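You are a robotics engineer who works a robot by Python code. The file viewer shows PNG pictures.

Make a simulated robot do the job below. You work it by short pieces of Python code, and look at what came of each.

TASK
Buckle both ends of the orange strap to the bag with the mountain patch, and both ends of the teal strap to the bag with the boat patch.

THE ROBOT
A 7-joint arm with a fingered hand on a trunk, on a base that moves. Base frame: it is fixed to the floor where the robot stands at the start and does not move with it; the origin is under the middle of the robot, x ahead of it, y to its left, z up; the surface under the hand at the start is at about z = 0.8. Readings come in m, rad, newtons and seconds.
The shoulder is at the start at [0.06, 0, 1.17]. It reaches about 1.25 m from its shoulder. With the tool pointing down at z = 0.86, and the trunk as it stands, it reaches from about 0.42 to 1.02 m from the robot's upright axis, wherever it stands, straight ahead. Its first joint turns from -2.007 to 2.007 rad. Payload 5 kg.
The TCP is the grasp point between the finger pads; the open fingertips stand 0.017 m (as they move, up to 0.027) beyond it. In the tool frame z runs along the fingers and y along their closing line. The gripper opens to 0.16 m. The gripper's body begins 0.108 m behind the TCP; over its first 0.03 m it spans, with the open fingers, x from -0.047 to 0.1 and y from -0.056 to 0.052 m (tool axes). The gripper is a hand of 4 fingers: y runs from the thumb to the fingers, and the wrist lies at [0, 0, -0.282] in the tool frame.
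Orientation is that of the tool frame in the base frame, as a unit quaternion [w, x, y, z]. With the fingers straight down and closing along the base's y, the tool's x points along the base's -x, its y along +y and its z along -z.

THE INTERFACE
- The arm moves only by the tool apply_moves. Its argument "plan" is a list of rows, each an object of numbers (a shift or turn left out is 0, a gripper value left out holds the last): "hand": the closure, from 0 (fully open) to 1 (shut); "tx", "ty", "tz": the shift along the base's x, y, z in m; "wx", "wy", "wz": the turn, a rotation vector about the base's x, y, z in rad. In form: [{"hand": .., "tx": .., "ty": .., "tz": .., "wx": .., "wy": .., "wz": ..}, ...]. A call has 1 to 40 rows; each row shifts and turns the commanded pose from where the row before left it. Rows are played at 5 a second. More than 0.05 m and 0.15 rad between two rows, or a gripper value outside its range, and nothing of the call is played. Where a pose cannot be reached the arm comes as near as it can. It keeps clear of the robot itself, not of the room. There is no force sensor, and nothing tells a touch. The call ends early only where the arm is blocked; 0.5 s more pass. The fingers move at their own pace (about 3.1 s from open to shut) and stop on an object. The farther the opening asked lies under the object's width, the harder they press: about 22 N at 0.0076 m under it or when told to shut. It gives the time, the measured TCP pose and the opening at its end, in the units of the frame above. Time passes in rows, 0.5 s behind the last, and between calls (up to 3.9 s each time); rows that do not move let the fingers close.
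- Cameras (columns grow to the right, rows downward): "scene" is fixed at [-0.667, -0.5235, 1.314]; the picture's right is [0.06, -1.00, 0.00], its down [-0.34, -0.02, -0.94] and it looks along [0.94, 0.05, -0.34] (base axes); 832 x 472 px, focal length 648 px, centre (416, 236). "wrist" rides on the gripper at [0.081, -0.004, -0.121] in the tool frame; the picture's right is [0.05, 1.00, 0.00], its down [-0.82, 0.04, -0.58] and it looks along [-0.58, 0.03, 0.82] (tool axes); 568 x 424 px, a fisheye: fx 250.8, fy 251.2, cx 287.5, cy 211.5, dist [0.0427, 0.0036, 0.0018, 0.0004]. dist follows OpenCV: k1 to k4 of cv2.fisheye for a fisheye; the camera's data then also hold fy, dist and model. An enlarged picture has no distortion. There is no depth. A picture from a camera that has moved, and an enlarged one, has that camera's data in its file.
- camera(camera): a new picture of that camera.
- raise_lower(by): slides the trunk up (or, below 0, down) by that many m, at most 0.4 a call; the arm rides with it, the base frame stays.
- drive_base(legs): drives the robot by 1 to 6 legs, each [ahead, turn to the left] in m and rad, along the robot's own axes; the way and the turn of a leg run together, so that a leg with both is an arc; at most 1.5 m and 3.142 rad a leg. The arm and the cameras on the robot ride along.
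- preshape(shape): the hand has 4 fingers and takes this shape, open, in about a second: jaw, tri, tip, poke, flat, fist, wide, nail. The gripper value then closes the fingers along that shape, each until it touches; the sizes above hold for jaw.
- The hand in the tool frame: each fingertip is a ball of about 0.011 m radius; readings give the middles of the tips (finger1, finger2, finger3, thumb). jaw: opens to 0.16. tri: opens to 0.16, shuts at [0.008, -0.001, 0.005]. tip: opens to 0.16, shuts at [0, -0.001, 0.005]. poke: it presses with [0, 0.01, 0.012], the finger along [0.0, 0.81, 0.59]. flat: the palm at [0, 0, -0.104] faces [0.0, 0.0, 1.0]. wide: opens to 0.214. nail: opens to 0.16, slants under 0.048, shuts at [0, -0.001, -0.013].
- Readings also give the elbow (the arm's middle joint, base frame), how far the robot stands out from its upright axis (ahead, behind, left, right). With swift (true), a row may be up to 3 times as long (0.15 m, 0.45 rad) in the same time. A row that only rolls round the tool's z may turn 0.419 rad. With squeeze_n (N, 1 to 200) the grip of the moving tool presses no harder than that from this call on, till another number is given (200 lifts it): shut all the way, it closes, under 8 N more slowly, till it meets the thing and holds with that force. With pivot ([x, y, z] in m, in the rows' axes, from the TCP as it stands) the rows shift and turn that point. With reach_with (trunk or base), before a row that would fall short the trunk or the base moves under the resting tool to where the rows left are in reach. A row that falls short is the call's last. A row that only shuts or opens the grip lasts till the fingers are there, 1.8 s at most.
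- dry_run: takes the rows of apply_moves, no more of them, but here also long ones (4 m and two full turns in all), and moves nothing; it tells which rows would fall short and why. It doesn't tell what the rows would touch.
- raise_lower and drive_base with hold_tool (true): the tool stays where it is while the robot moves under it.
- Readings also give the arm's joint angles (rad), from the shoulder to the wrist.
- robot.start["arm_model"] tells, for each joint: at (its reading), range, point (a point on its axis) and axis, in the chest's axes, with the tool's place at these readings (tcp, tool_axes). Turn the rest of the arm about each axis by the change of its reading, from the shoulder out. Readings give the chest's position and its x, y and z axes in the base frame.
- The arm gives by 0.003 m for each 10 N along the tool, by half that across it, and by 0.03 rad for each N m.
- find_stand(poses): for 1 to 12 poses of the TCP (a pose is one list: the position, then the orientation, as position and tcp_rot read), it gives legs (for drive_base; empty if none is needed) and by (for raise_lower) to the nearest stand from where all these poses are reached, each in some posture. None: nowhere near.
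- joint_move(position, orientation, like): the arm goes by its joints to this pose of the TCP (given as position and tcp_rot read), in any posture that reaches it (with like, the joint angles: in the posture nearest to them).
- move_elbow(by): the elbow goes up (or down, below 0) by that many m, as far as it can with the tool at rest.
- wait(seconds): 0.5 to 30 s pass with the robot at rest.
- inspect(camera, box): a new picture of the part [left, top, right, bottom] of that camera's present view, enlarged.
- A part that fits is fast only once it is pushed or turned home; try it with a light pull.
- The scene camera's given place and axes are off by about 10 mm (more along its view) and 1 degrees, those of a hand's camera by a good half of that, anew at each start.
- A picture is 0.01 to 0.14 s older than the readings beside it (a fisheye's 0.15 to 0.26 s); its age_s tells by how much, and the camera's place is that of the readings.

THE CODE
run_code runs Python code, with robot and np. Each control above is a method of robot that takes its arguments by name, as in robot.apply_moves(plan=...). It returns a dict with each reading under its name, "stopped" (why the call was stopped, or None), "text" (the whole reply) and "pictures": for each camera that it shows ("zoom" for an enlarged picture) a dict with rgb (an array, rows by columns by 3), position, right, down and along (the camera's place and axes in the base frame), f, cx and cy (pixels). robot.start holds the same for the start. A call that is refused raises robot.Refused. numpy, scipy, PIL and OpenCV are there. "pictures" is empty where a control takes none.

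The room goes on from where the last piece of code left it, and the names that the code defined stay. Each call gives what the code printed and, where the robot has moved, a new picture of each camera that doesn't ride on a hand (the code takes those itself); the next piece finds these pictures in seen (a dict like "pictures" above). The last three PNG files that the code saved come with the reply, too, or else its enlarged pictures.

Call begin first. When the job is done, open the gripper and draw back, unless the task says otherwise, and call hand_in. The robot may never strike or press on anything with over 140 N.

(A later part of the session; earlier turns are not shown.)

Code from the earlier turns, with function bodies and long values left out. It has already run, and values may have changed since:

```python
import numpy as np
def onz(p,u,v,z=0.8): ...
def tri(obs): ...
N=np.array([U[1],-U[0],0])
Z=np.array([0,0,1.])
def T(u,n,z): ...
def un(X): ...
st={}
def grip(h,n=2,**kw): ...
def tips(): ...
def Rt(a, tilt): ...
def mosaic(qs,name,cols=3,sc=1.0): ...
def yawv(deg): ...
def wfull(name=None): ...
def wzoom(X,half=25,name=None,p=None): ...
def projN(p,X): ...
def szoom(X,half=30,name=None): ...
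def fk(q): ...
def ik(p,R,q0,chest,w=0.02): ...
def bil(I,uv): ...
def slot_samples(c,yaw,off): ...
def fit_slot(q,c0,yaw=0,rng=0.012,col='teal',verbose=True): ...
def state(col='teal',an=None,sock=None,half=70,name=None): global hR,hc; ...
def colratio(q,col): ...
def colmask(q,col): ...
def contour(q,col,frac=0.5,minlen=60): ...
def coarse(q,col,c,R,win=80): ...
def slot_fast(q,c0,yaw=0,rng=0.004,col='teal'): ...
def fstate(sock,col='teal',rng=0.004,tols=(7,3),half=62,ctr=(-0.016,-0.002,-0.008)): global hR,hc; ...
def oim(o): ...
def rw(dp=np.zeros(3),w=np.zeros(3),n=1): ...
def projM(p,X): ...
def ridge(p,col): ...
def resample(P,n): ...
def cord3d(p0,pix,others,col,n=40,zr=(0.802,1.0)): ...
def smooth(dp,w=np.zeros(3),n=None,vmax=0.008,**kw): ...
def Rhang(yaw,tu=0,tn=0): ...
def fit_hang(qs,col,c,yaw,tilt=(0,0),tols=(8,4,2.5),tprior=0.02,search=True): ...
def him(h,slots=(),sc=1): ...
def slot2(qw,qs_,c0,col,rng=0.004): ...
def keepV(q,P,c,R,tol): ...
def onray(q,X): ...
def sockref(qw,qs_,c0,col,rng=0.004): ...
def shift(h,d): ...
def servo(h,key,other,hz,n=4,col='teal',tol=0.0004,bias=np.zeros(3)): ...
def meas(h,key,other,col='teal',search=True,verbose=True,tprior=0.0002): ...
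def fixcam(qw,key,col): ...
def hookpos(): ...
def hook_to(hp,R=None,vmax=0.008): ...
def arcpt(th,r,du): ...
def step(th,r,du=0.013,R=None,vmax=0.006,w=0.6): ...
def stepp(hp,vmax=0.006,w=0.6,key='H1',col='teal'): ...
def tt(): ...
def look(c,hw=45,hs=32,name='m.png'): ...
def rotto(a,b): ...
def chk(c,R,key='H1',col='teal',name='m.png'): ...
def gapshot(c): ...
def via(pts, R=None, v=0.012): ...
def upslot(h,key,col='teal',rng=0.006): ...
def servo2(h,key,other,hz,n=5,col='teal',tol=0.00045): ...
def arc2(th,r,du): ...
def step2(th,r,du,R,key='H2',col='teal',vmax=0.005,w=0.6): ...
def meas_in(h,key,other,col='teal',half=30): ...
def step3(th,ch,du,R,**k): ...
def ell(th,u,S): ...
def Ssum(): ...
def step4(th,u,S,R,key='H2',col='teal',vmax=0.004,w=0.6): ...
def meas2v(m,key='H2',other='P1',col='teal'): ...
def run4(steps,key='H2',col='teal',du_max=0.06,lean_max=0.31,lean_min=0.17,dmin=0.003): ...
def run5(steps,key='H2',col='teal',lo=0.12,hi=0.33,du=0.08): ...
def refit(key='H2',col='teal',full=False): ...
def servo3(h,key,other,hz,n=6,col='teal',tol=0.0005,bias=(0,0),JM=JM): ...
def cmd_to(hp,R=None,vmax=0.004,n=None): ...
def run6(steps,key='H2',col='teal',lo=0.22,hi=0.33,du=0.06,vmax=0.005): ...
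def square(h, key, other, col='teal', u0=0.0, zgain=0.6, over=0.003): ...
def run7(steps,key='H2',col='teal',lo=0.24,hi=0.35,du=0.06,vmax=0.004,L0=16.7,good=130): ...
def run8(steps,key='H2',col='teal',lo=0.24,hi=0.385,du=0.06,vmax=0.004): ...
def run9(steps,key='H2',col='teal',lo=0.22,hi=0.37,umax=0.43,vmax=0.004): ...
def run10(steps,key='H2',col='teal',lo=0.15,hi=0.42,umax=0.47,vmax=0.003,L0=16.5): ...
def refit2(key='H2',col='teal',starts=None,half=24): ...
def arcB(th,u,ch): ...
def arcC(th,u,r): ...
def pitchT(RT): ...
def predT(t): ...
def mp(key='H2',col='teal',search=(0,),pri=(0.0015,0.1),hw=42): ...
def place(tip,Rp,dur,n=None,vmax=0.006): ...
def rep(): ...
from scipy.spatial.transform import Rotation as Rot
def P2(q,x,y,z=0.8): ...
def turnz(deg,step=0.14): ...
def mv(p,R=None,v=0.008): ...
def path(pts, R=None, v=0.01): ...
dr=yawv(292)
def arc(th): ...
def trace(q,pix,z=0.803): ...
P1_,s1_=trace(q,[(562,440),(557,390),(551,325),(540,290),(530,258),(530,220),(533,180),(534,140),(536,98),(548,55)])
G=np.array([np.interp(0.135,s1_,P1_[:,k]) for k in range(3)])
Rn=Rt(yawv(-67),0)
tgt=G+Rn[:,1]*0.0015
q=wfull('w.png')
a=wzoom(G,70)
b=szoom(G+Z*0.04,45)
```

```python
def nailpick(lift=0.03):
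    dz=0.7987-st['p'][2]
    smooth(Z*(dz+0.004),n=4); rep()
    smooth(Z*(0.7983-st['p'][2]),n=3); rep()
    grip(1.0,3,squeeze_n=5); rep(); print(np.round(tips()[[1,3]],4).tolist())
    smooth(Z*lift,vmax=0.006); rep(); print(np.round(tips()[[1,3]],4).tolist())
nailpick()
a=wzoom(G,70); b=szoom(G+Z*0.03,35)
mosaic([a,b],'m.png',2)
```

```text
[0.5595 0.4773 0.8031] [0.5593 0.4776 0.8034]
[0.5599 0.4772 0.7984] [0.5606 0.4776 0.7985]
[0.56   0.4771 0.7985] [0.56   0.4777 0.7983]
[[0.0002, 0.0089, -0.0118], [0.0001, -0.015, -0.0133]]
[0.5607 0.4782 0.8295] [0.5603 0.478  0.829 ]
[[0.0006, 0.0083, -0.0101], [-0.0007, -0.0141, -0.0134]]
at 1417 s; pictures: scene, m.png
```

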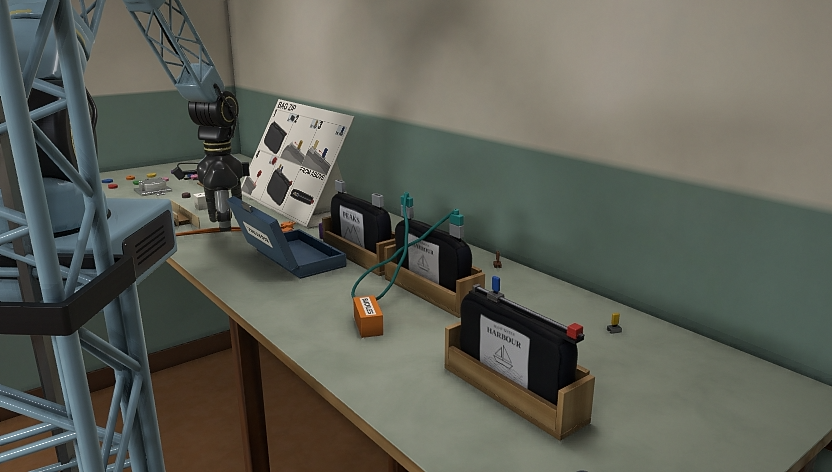

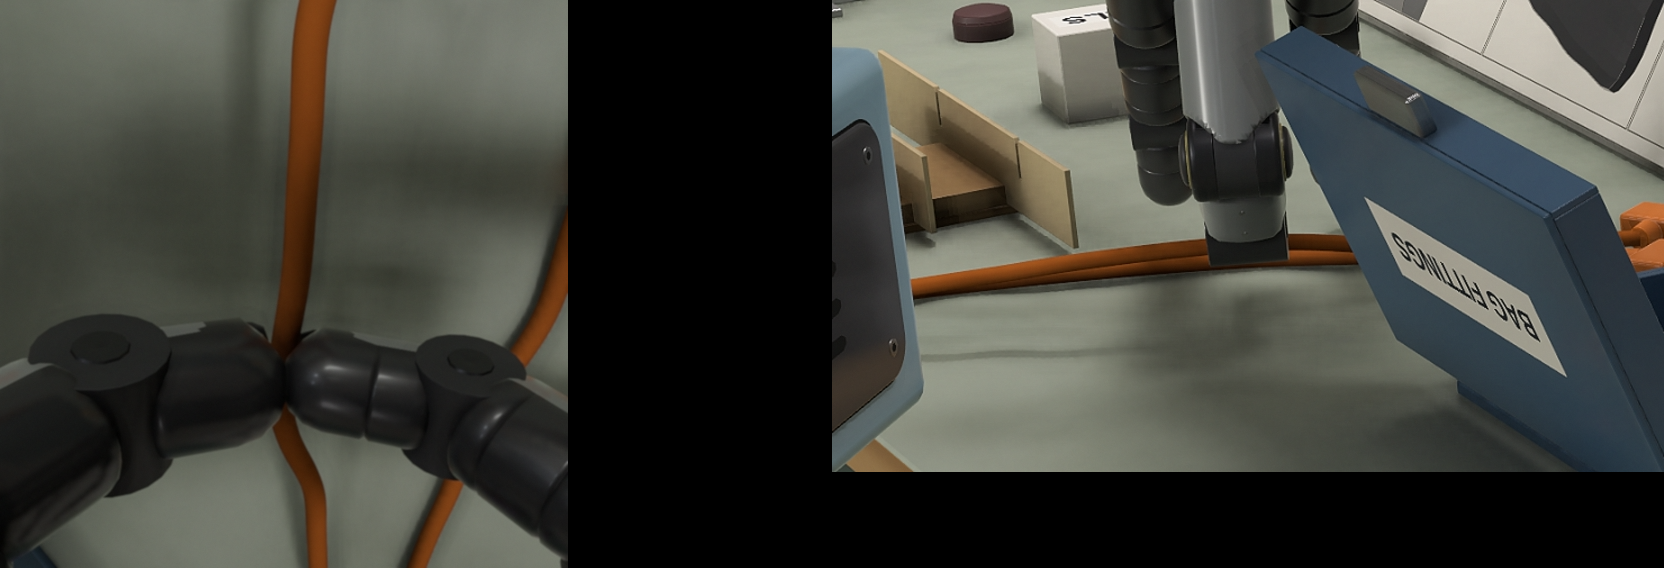

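```python
mv(T(0.56,0.45,0.87),Rt(yawv(-75),0),v=0.006); rep()
q1=wfull(); a=wzoom(T(0.54,0.55,0.81),100)
mv(T(0.555,0.45,0.93),Rt(yawv(-85),0),v=0.005); rep()
b=wzoom(T(0.54,0.52,0.83),100)
mv(T(0.555,0.47,0.99),Rt(yawv(-90),0),v=0.005); robot.wait(seconds=1); rep()
c=wzoom(T(0.55,0.52,0.88),110); d=szoom(T(0.56,0.48,0.9),70)
print(np.round(tips()[[1,3]],4).tolist())
mosaic([a,b,c,d],'m.png',2)
```

```text
[0.5593 0.4501 0.8668] [0.5589 0.4497 0.8668]
[0.5544 0.4482 0.9314] [0.5542 0.4487 0.9307]
[0.5558 0.4715 0.9905] [0.5563 0.4717 0.9901]
[[0.0006, 0.0083, -0.0101], [-0.0007, -0.0141, -0.0134]]
at 1431 s; pictures: scene, m.png
```

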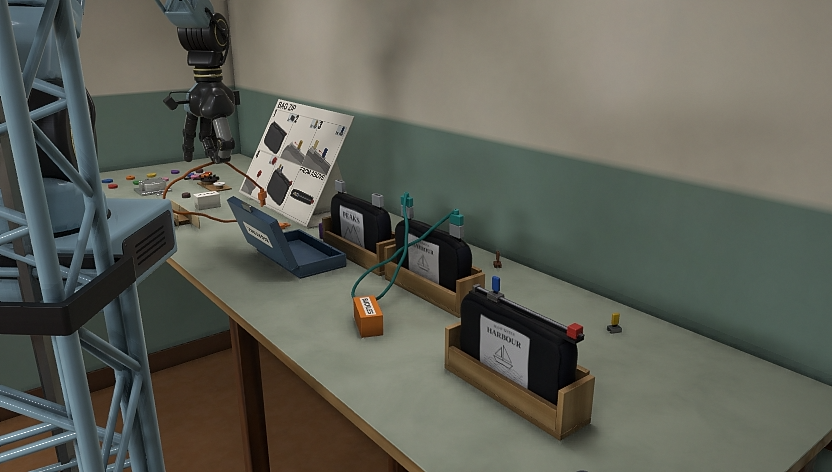

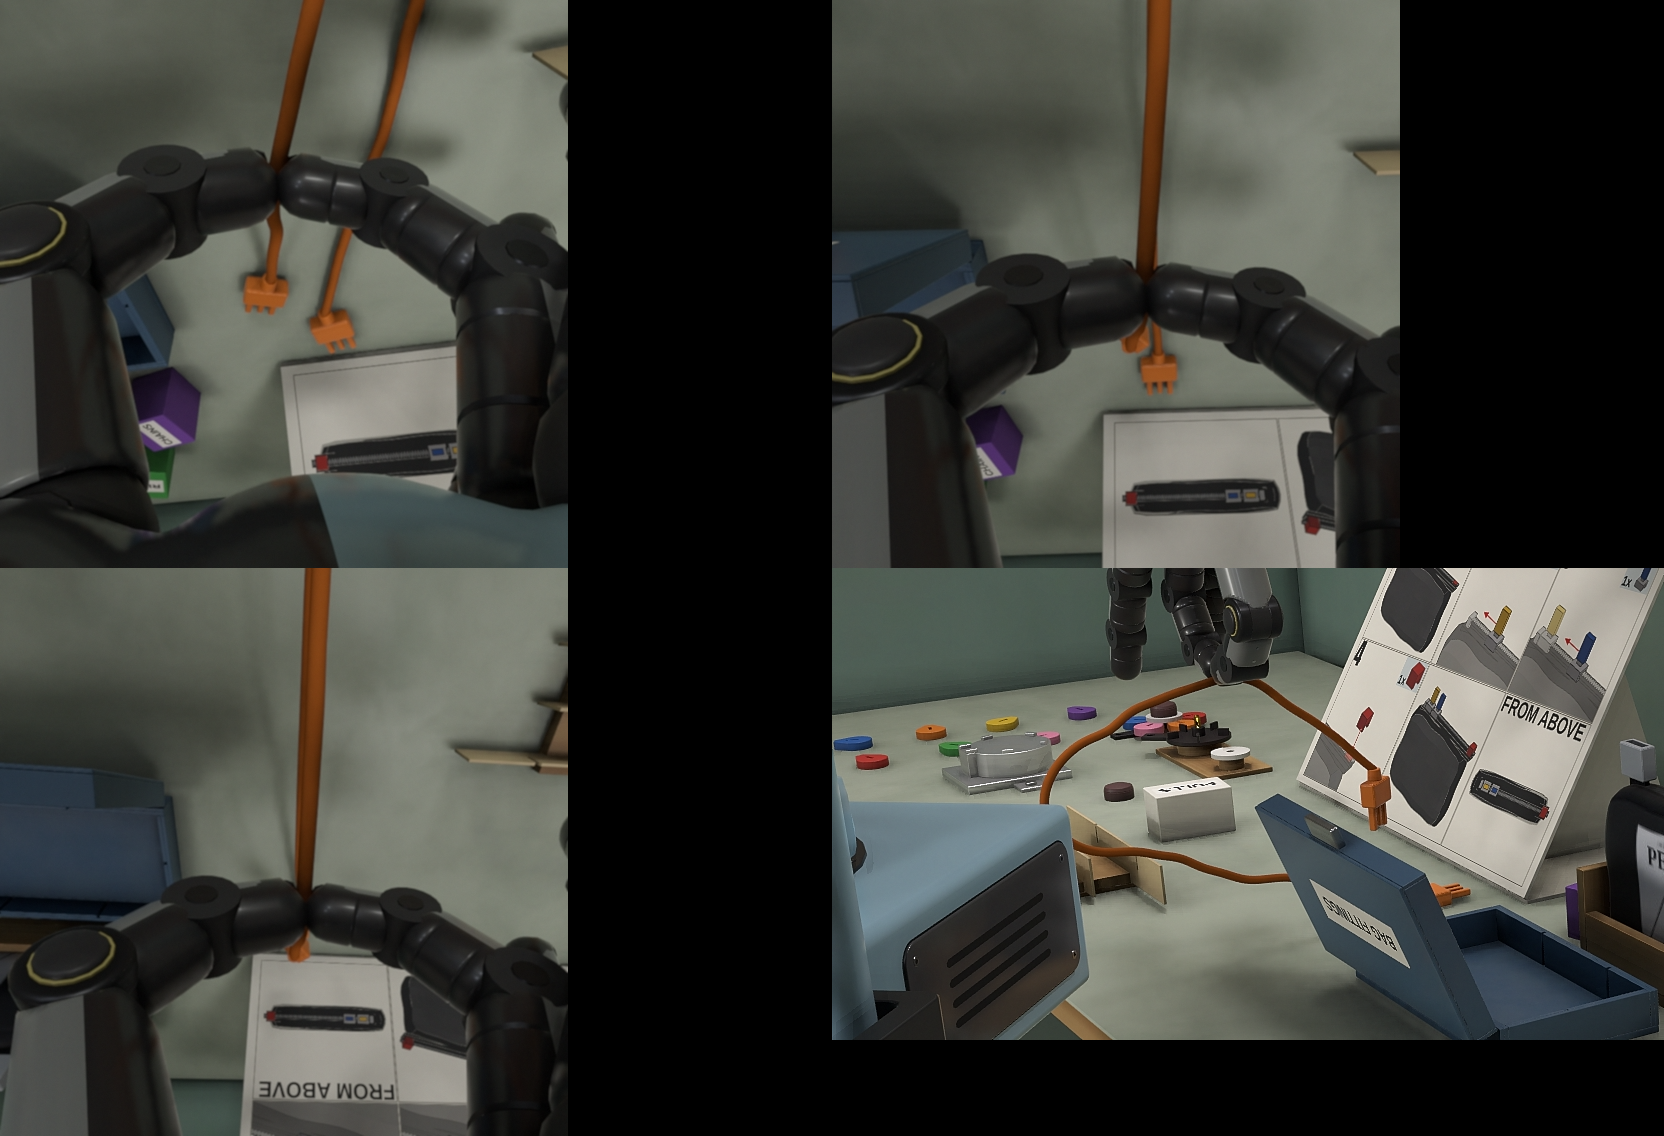

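```python
mv(T(0.55,0.52,1.05),Rt(yawv(-70),0),v=0.006)
mv(T(0.51,0.59,1.09),Rt(yawv(-45),0),v=0.006); robot.wait(seconds=0.5); rep()
q=wfull('w.png'); d=szoom(T(0.48,0.58,0.93),90,'s.png')
print(np.round(tips()[[1,3]],4).tolist())
```

```text
[0.5091 0.5896 1.0902] [0.5088 0.5889 1.0902]
[[0.0006, 0.0083, -0.0101], [-0.0007, -0.0141, -0.0134]]
at 1442 s; pictures: scene, w.png, s.png
```

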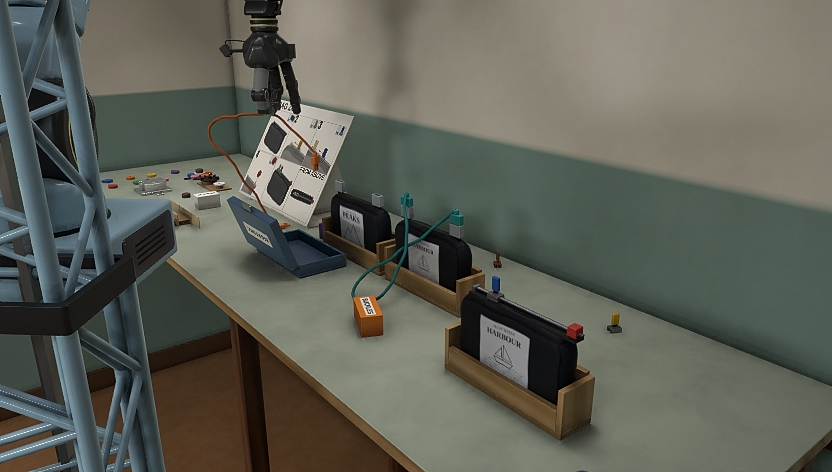

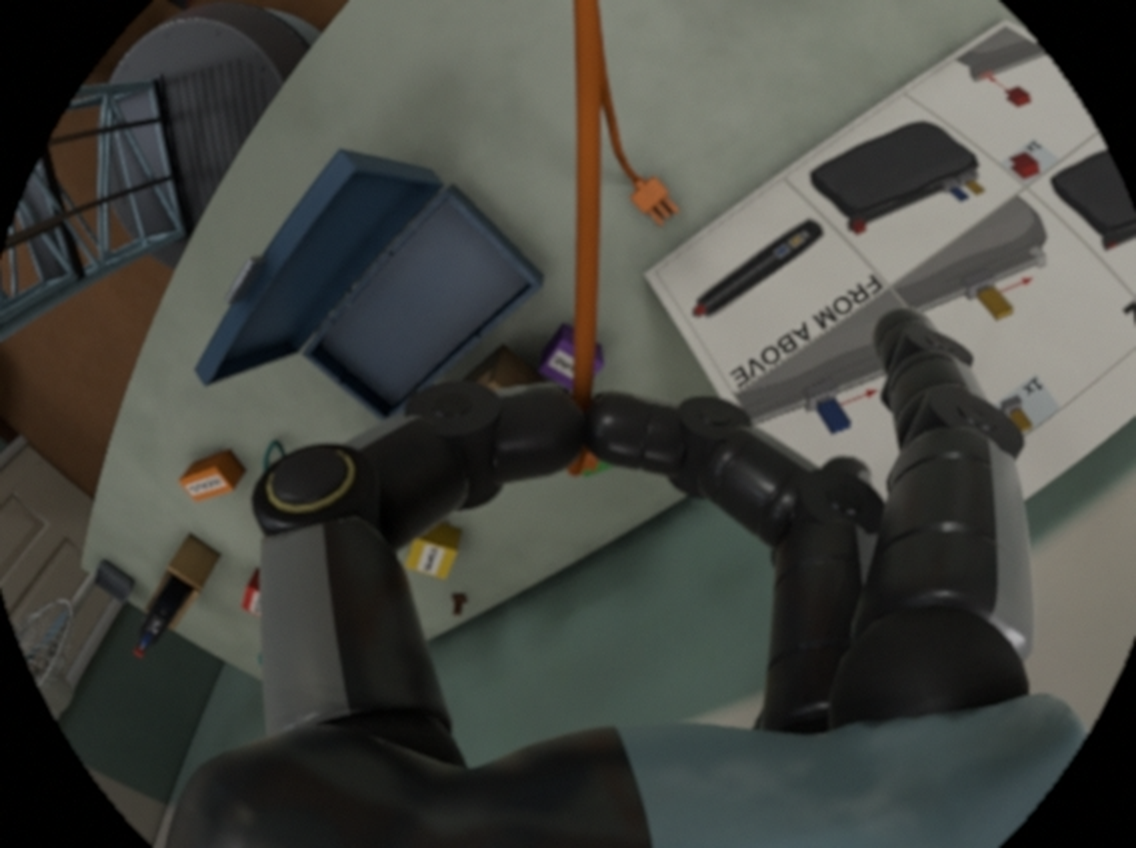

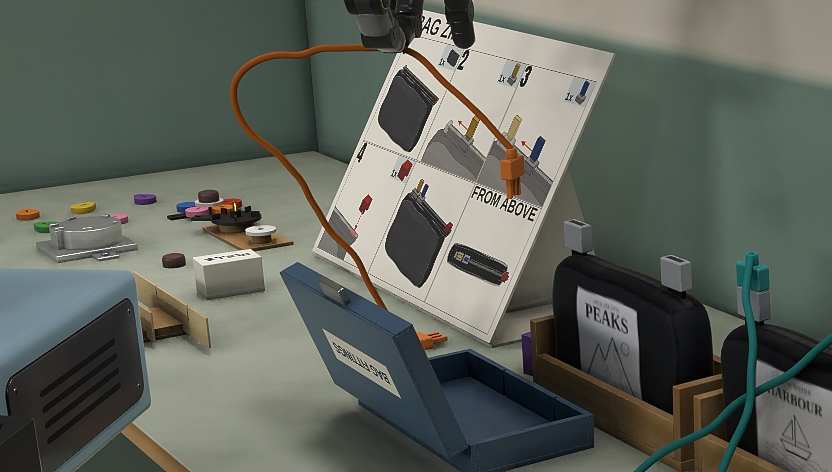

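```python
path([T(0.47,0.635,1.06),T(0.38,0.64,1.02),T(0.295,0.635,1.01)],Rt(yawv(-52),0),v=0.007); robot.wait(seconds=0.8); rep()
q=wfull('w.png'); d=szoom(T(0.33,0.62,0.92),70,'s.png')
print(np.round(tips()[[1,3]],4).tolist())
```

```text
[0.296  0.6336 1.0088] [0.2958 0.6334 1.0085]
[[0.0006, 0.0083, -0.0101], [-0.0007, -0.0141, -0.0134]]
at 1453 s; pictures: scene, w.png, s.png
```

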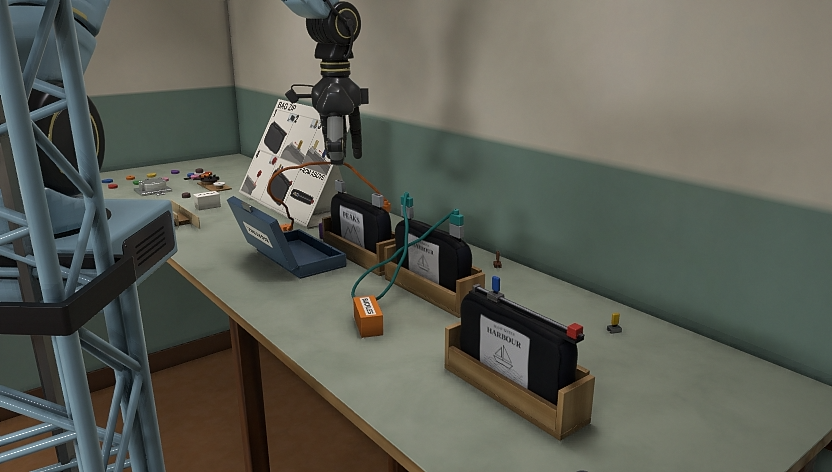

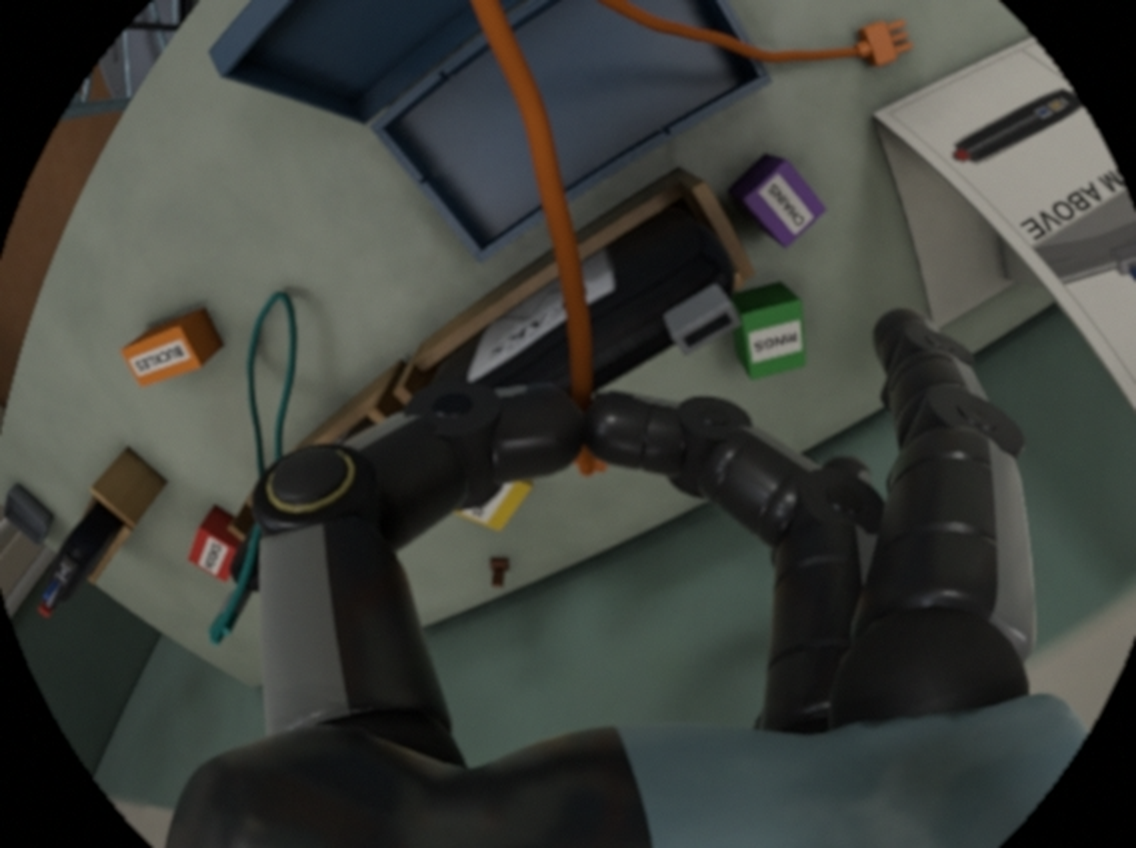

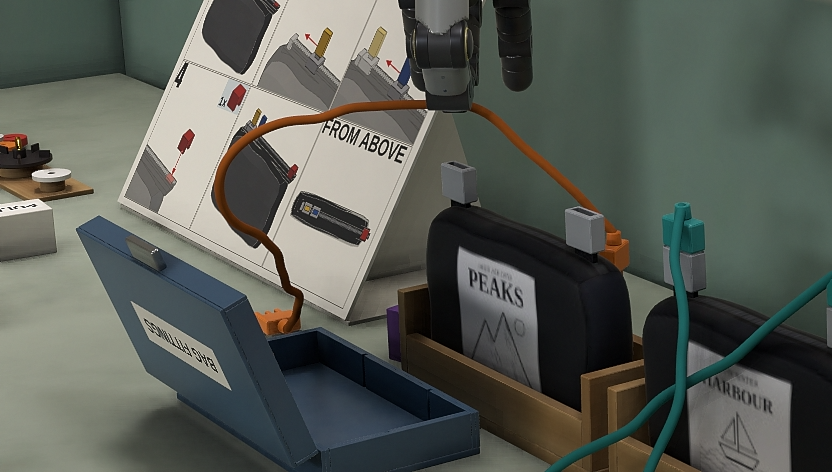

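```python
mv(st['p']+Z*0.055,v=0.006); robot.wait(seconds=1.0); rep()
c0=st['p']+yawv(128)*0.10-Z*0.105
s=szoom(c0,25); w=wzoom(c0,30)
mosaic([s,w],'m.png',2)
```

```text
[0.2946 0.6341 1.064 ] [0.2946 0.634  1.0637]
at 1458 s; pictures: scene, m.png
```

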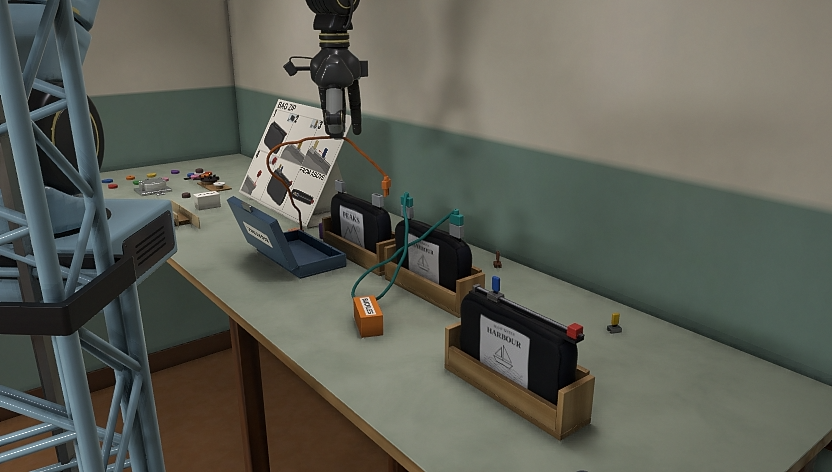

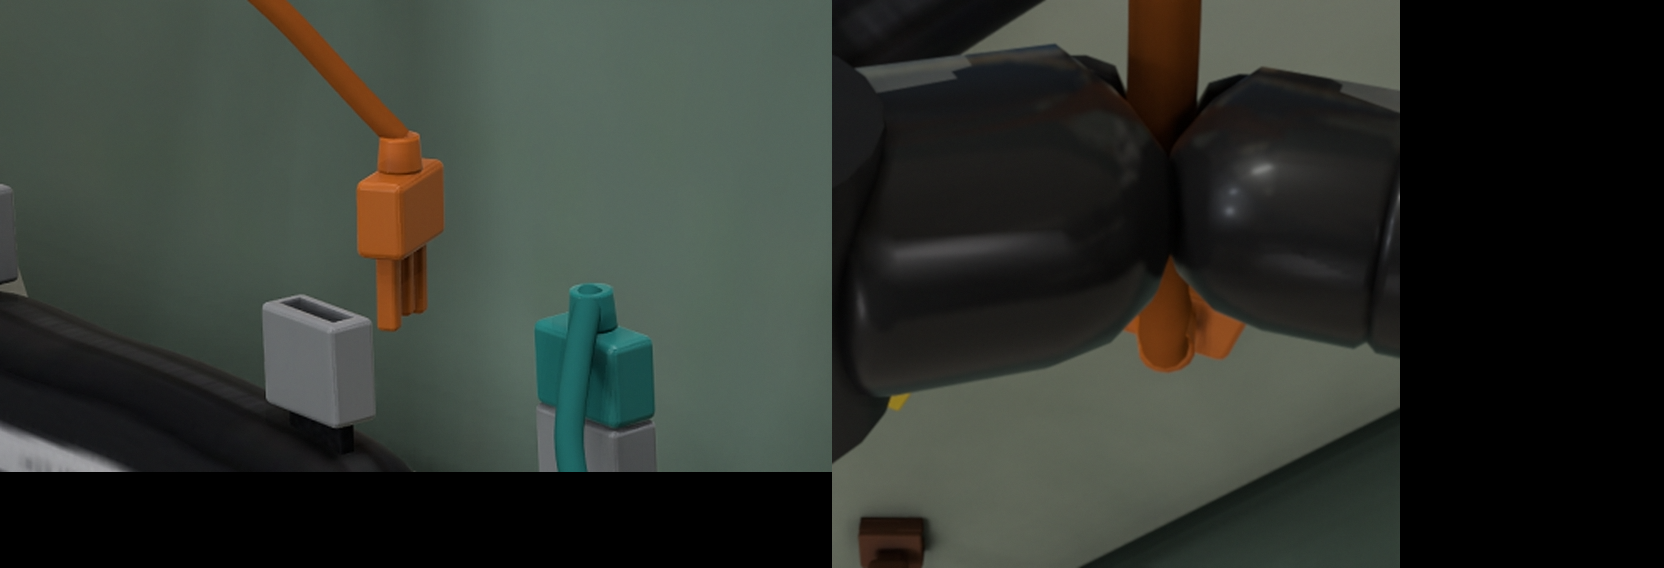

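```python
X=tri([(w,331,340),(s,400,138)]); X=X[0] if isinstance(X,tuple) else X
print(np.round(un(X),4))
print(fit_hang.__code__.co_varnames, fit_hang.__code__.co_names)
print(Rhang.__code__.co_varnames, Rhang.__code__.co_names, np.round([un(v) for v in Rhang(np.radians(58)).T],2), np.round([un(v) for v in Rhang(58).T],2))
res=fit_hang([w,s],'orange',X-Z*0.0165,np.radians(58))
print(type(res), len(res)); print([ (np.round(x,3) if not isinstance(x,(list,dict)) else type(x)) for x in (res.values() if isinstance(res,dict) else res)])
```

```text
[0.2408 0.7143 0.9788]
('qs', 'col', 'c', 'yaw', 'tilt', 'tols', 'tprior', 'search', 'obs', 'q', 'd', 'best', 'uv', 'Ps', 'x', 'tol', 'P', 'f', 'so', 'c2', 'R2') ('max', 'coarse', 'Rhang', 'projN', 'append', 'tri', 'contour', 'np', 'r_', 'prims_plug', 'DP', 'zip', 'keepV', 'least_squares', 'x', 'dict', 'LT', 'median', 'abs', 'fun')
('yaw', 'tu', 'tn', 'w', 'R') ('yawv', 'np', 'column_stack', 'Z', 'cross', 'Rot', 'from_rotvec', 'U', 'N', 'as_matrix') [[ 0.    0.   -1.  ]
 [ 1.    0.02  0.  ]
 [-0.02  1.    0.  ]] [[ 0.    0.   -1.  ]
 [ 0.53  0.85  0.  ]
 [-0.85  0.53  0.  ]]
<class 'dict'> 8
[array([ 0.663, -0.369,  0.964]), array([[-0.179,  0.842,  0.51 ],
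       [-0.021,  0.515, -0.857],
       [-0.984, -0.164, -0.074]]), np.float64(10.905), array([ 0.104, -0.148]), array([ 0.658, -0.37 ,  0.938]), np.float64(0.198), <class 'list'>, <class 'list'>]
at 1458 s; pictures: none, as the robot has not moved
```

```python
h=fit_hang([w,s],'orange',X-Z*0.0165,58)
print(h.keys()); print(np.round(un(h['c']),4),h['yaw'],h['tilt'])
off=h['c']-st['p']; print(np.round(un(off),4))
def hang_at(c,yaw,half=25):
    s=szoom(c,half); w=wzoom(c,30)
    h=fit_hang([w,s],'orange',c,yaw)
    print('plug',np.round(un(h['c']),4),'yaw',round(float(h['yaw']),1),'tilt',np.round(h['tilt'],2))
    return h,s,w
tgtc=T(0.330,0.695,0.966)
mv(tgtc-off,v=0.005); robot.wait(seconds=1.2); rep()
s=szoom(tgtc,25); w=wzoom(tgtc,40)
mosaic([s,w],'m.png',2)
```

```text
dict_keys(['c', 'R', 'yaw', 'tilt', 'tip', 'mad', 'Ks', 'qs'])
[0.2417 0.7153 0.9623] 60.5034782298462 [-0.0019 -0.0008]
[-0.0529  0.0812 -0.1017]
[0.3828 0.6127 1.0673] [0.3828 0.6125 1.0672]
at 1466 s; pictures: scene, m.png
```

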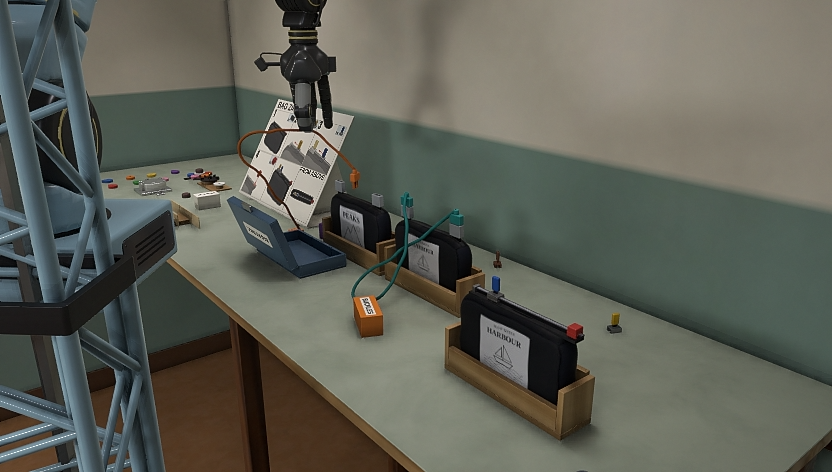

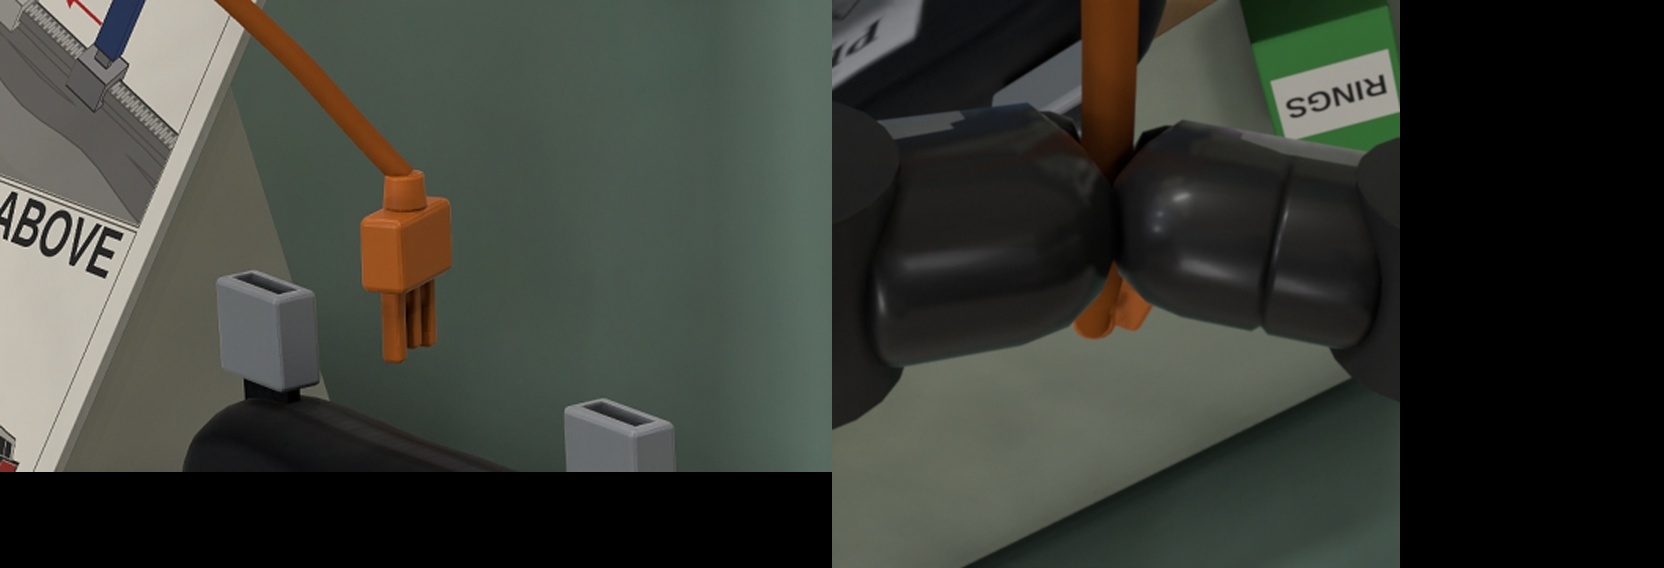

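```python
h=fit_hang([w,s],'orange',tgtc,60); print(np.round(un(h['c']),4),h['yaw'])
off=h['c']-st['p']
mv(T(0.331,0.682,0.962)-off,v=0.003); rep()
ims=[szoom(T(0.335,0.675,0.96),20)]
mv(T(0.336,0.672,0.962)-off,v=0.0015); rep()
ims.append(szoom(T(0.335,0.675,0.96),20))
mv(T(0.342,0.666,0.962)-off,v=0.0015); robot.wait(seconds=1); rep()
ims.append(szoom(T(0.335,0.675,0.96),20))
mosaic(ims,'m.png',2)
```

```text
[0.3262 0.6909 0.9654] 62.32374299854111
[0.3888 0.6047 1.0651] [0.3883 0.605  1.0648]
[0.3924 0.5945 1.0648] [0.3926 0.5942 1.0644]
[0.3963 0.5876 1.0635] [0.3966 0.5871 1.0635]
at 1476 s; pictures: scene, m.png
```

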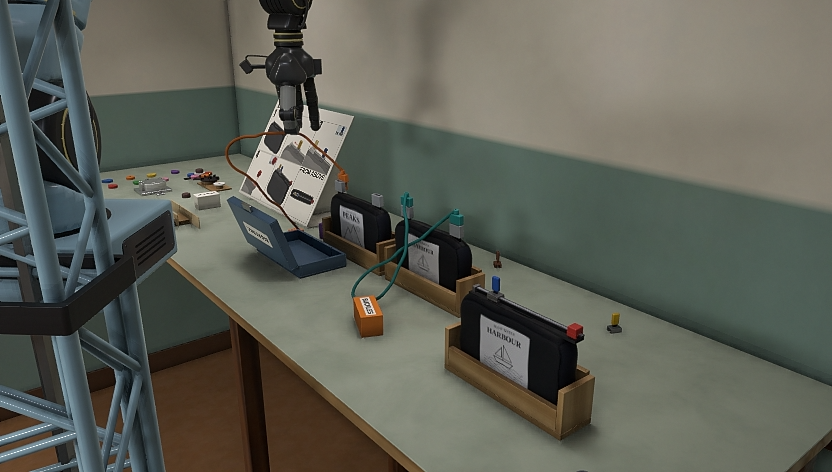

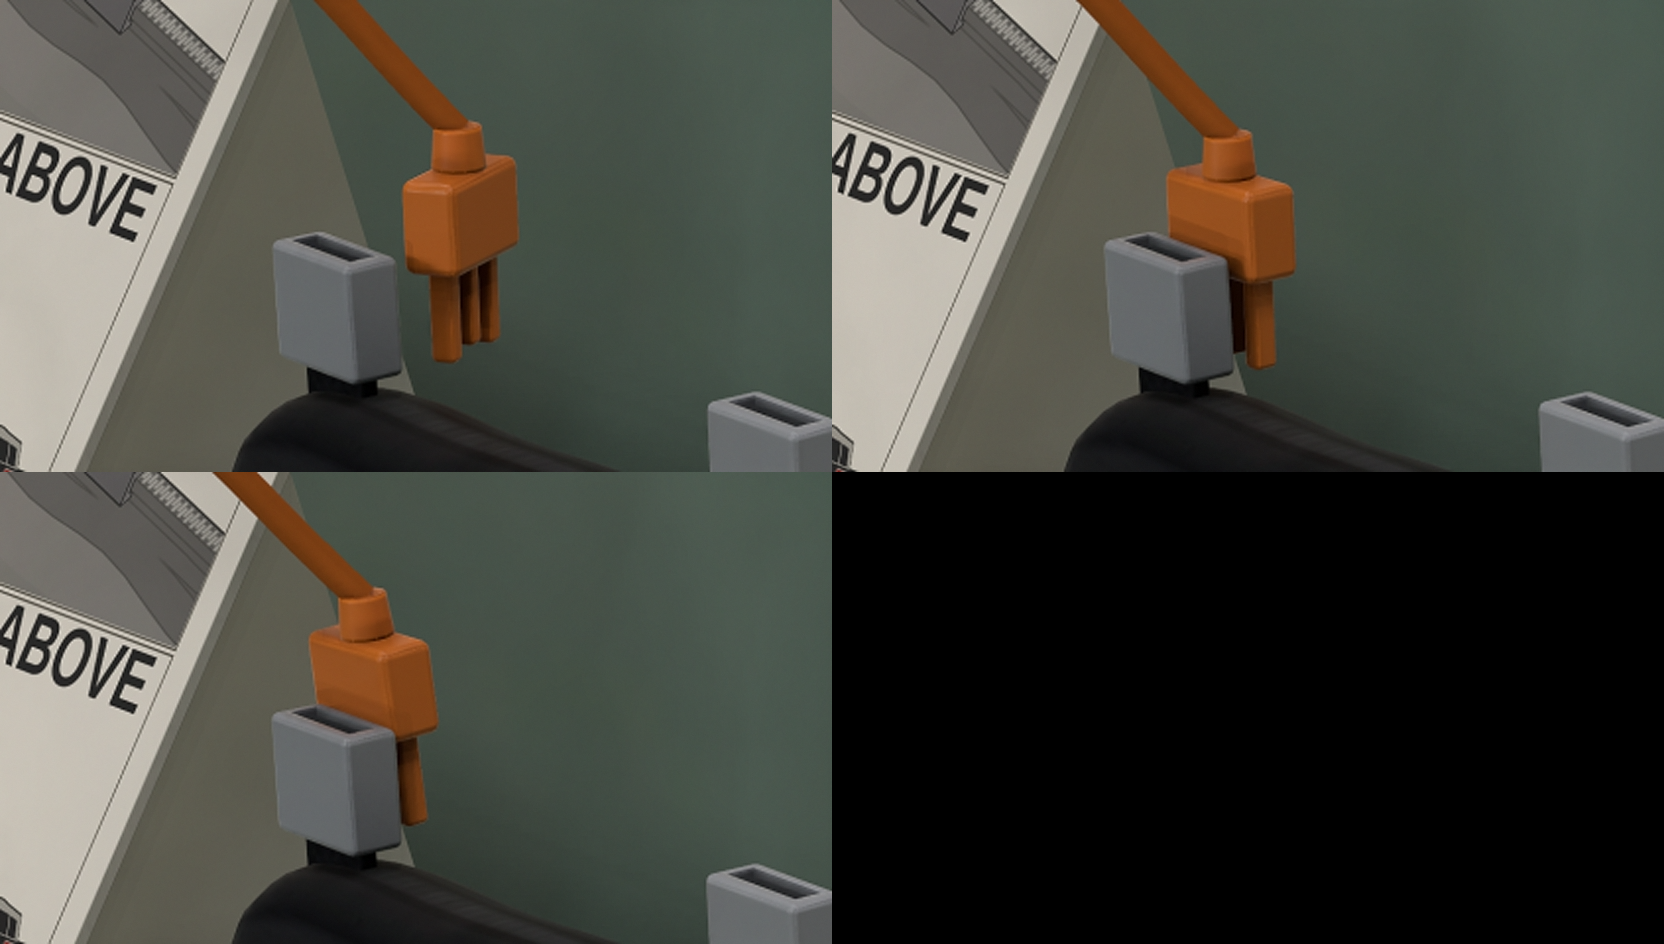

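```python
mv(st['p']+N*0.008,v=0.001); robot.wait(seconds=0.5)
mv(st['p']+N*0.03,v=0.003); robot.wait(seconds=0.8); rep()
h,s,w=hang_at(st['p']+off,0)
path([T(0.33,0.63,1.04),T(0.262,0.63,0.99)],Rt(yawv(-60),0),v=0.005); robot.wait(seconds=0.8); rep()
q=wfull(); d=szoom(T(0.28,0.6,0.92),60)
w2=wzoom(T(0.30,0.58,0.9),140)
mosaic([s,d,w2],'m.png',2)
```

```text
[0.3968 0.624  1.0612] [0.3967 0.6234 1.0616]
plug [0.3302 0.6938 0.9629] yaw -2.8 tilt [ 0. -0.]
[0.2631 0.632  0.9909] [0.2627 0.6313 0.9908]
at 1494 s; pictures: scene, m.png
```

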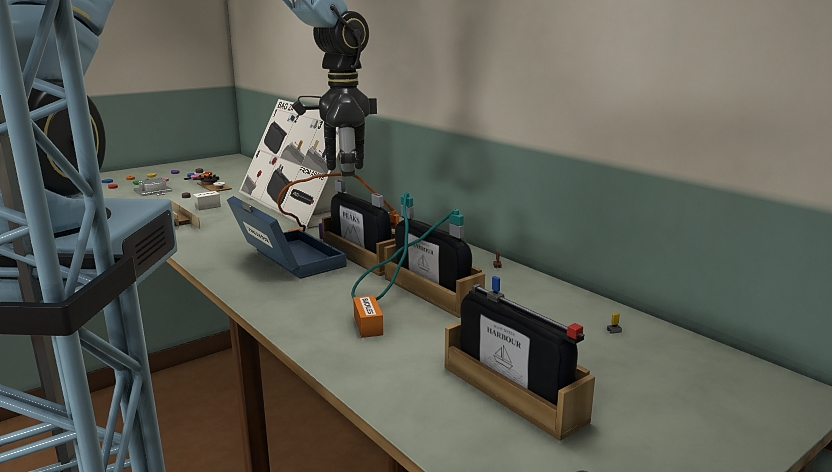

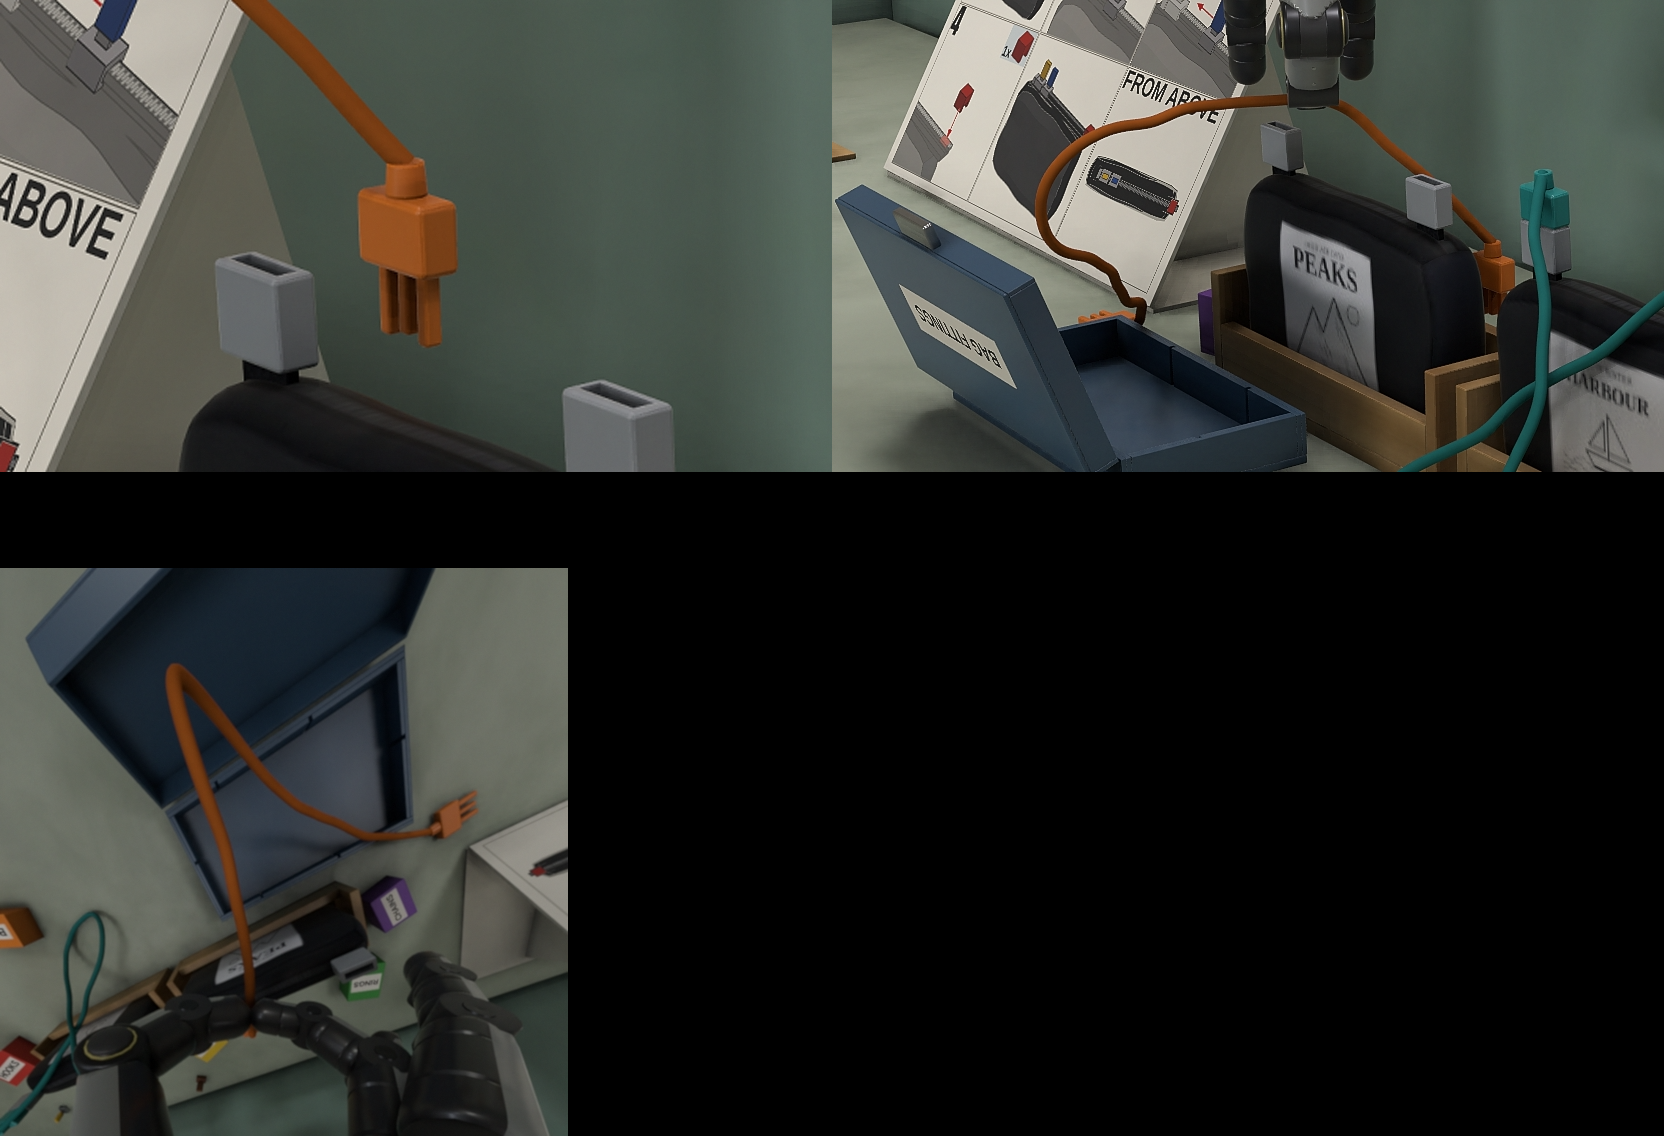

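```python
Rb=Rt(yawv(-60),0)
def rollx(R,deg):
    for sg in (1,-1):
        R2=Rot.from_rotvec(R[:,0]*np.radians(deg)*sg).as_matrix()@R
        if R2[2,1]>R[2,1]: return R2
Rd=rollx(Rb,24)
mv(T(0.265,0.628,0.975),Rd,v=0.004); rep()
def tipsW(): return np.array([un(st['p']+st['R']@t) for t in tips()])
print(np.round(tipsW(),3))
a=szoom(T(0.26,0.64,0.93),40)
mv(T(0.265,0.625,0.946),Rd,v=0.003); robot.wait(seconds=0.6); rep()
print(np.round(tipsW(),3))
b=szoom(T(0.26,0.64,0.93),40); c=szoom(T(0.3,0.56,0.88),55); w2=wzoom(T(0.29,0.60,0.9),140)
mosaic([a,b,c,w2],'m.png',2)
```

```text
[0.2647 0.6278 0.9753] [0.265  0.6271 0.9744]
[[0.36  0.647 1.014]
 [0.268 0.629 0.988]
 [0.33  0.7   1.014]
 [0.248 0.619 0.982]]
[0.2666 0.6251 0.9456] [0.2665 0.6245 0.9452]
[[0.361 0.645 0.984]
 [0.27  0.626 0.958]
 [0.332 0.697 0.985]
 [0.25  0.617 0.952]]
at 1501 s; pictures: scene, m.png
```

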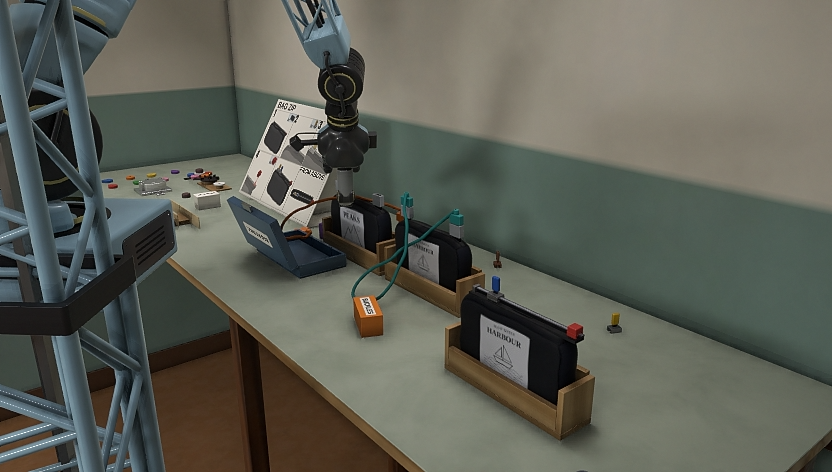

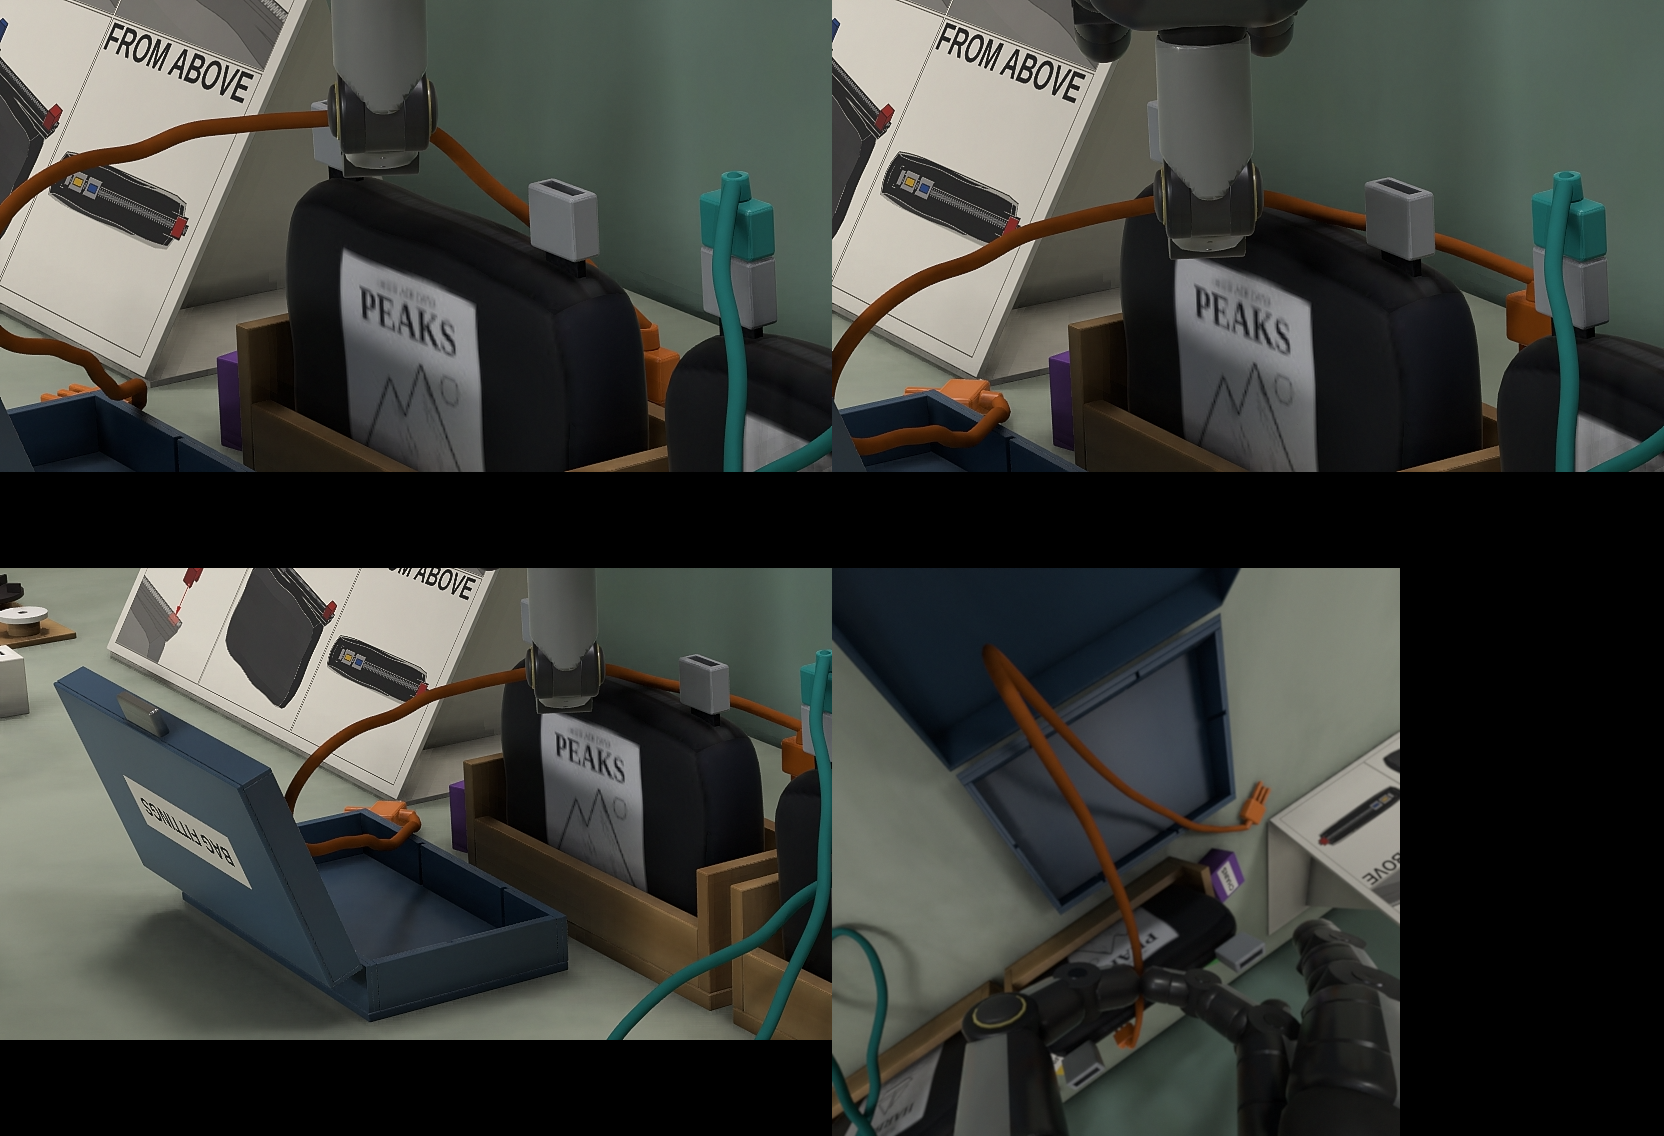

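```python
mv(st['p']-Z*0.008,v=0.002); rep()
for h_ in (0.97,0.94,0.90,0.85): grip(h_,2,squeeze_n=4)
robot.wait(seconds=1.0); rep()
a=szoom(T(0.26,0.64,0.92),50)
mv(st['p']-st['R'][:,2]*0.03,v=0.005)
mv(T(0.24,0.66,1.04),Rt(yawv(-90),0),v=0.008); robot.wait(seconds=0.6); rep()
b=szoom(T(0.28,0.62,0.90),60); q=wfull('w.png')
mosaic([a,b],'m.png',2)
```

```text
[0.2651 0.6237 0.9383] [0.2652 0.6237 0.9378]
[0.265  0.6245 0.937 ] [0.2652 0.6243 0.937 ]
[0.2383 0.6604 1.0389] [0.239  0.6603 1.0384]
at 1516 s; pictures: scene, w.png, m.png
```

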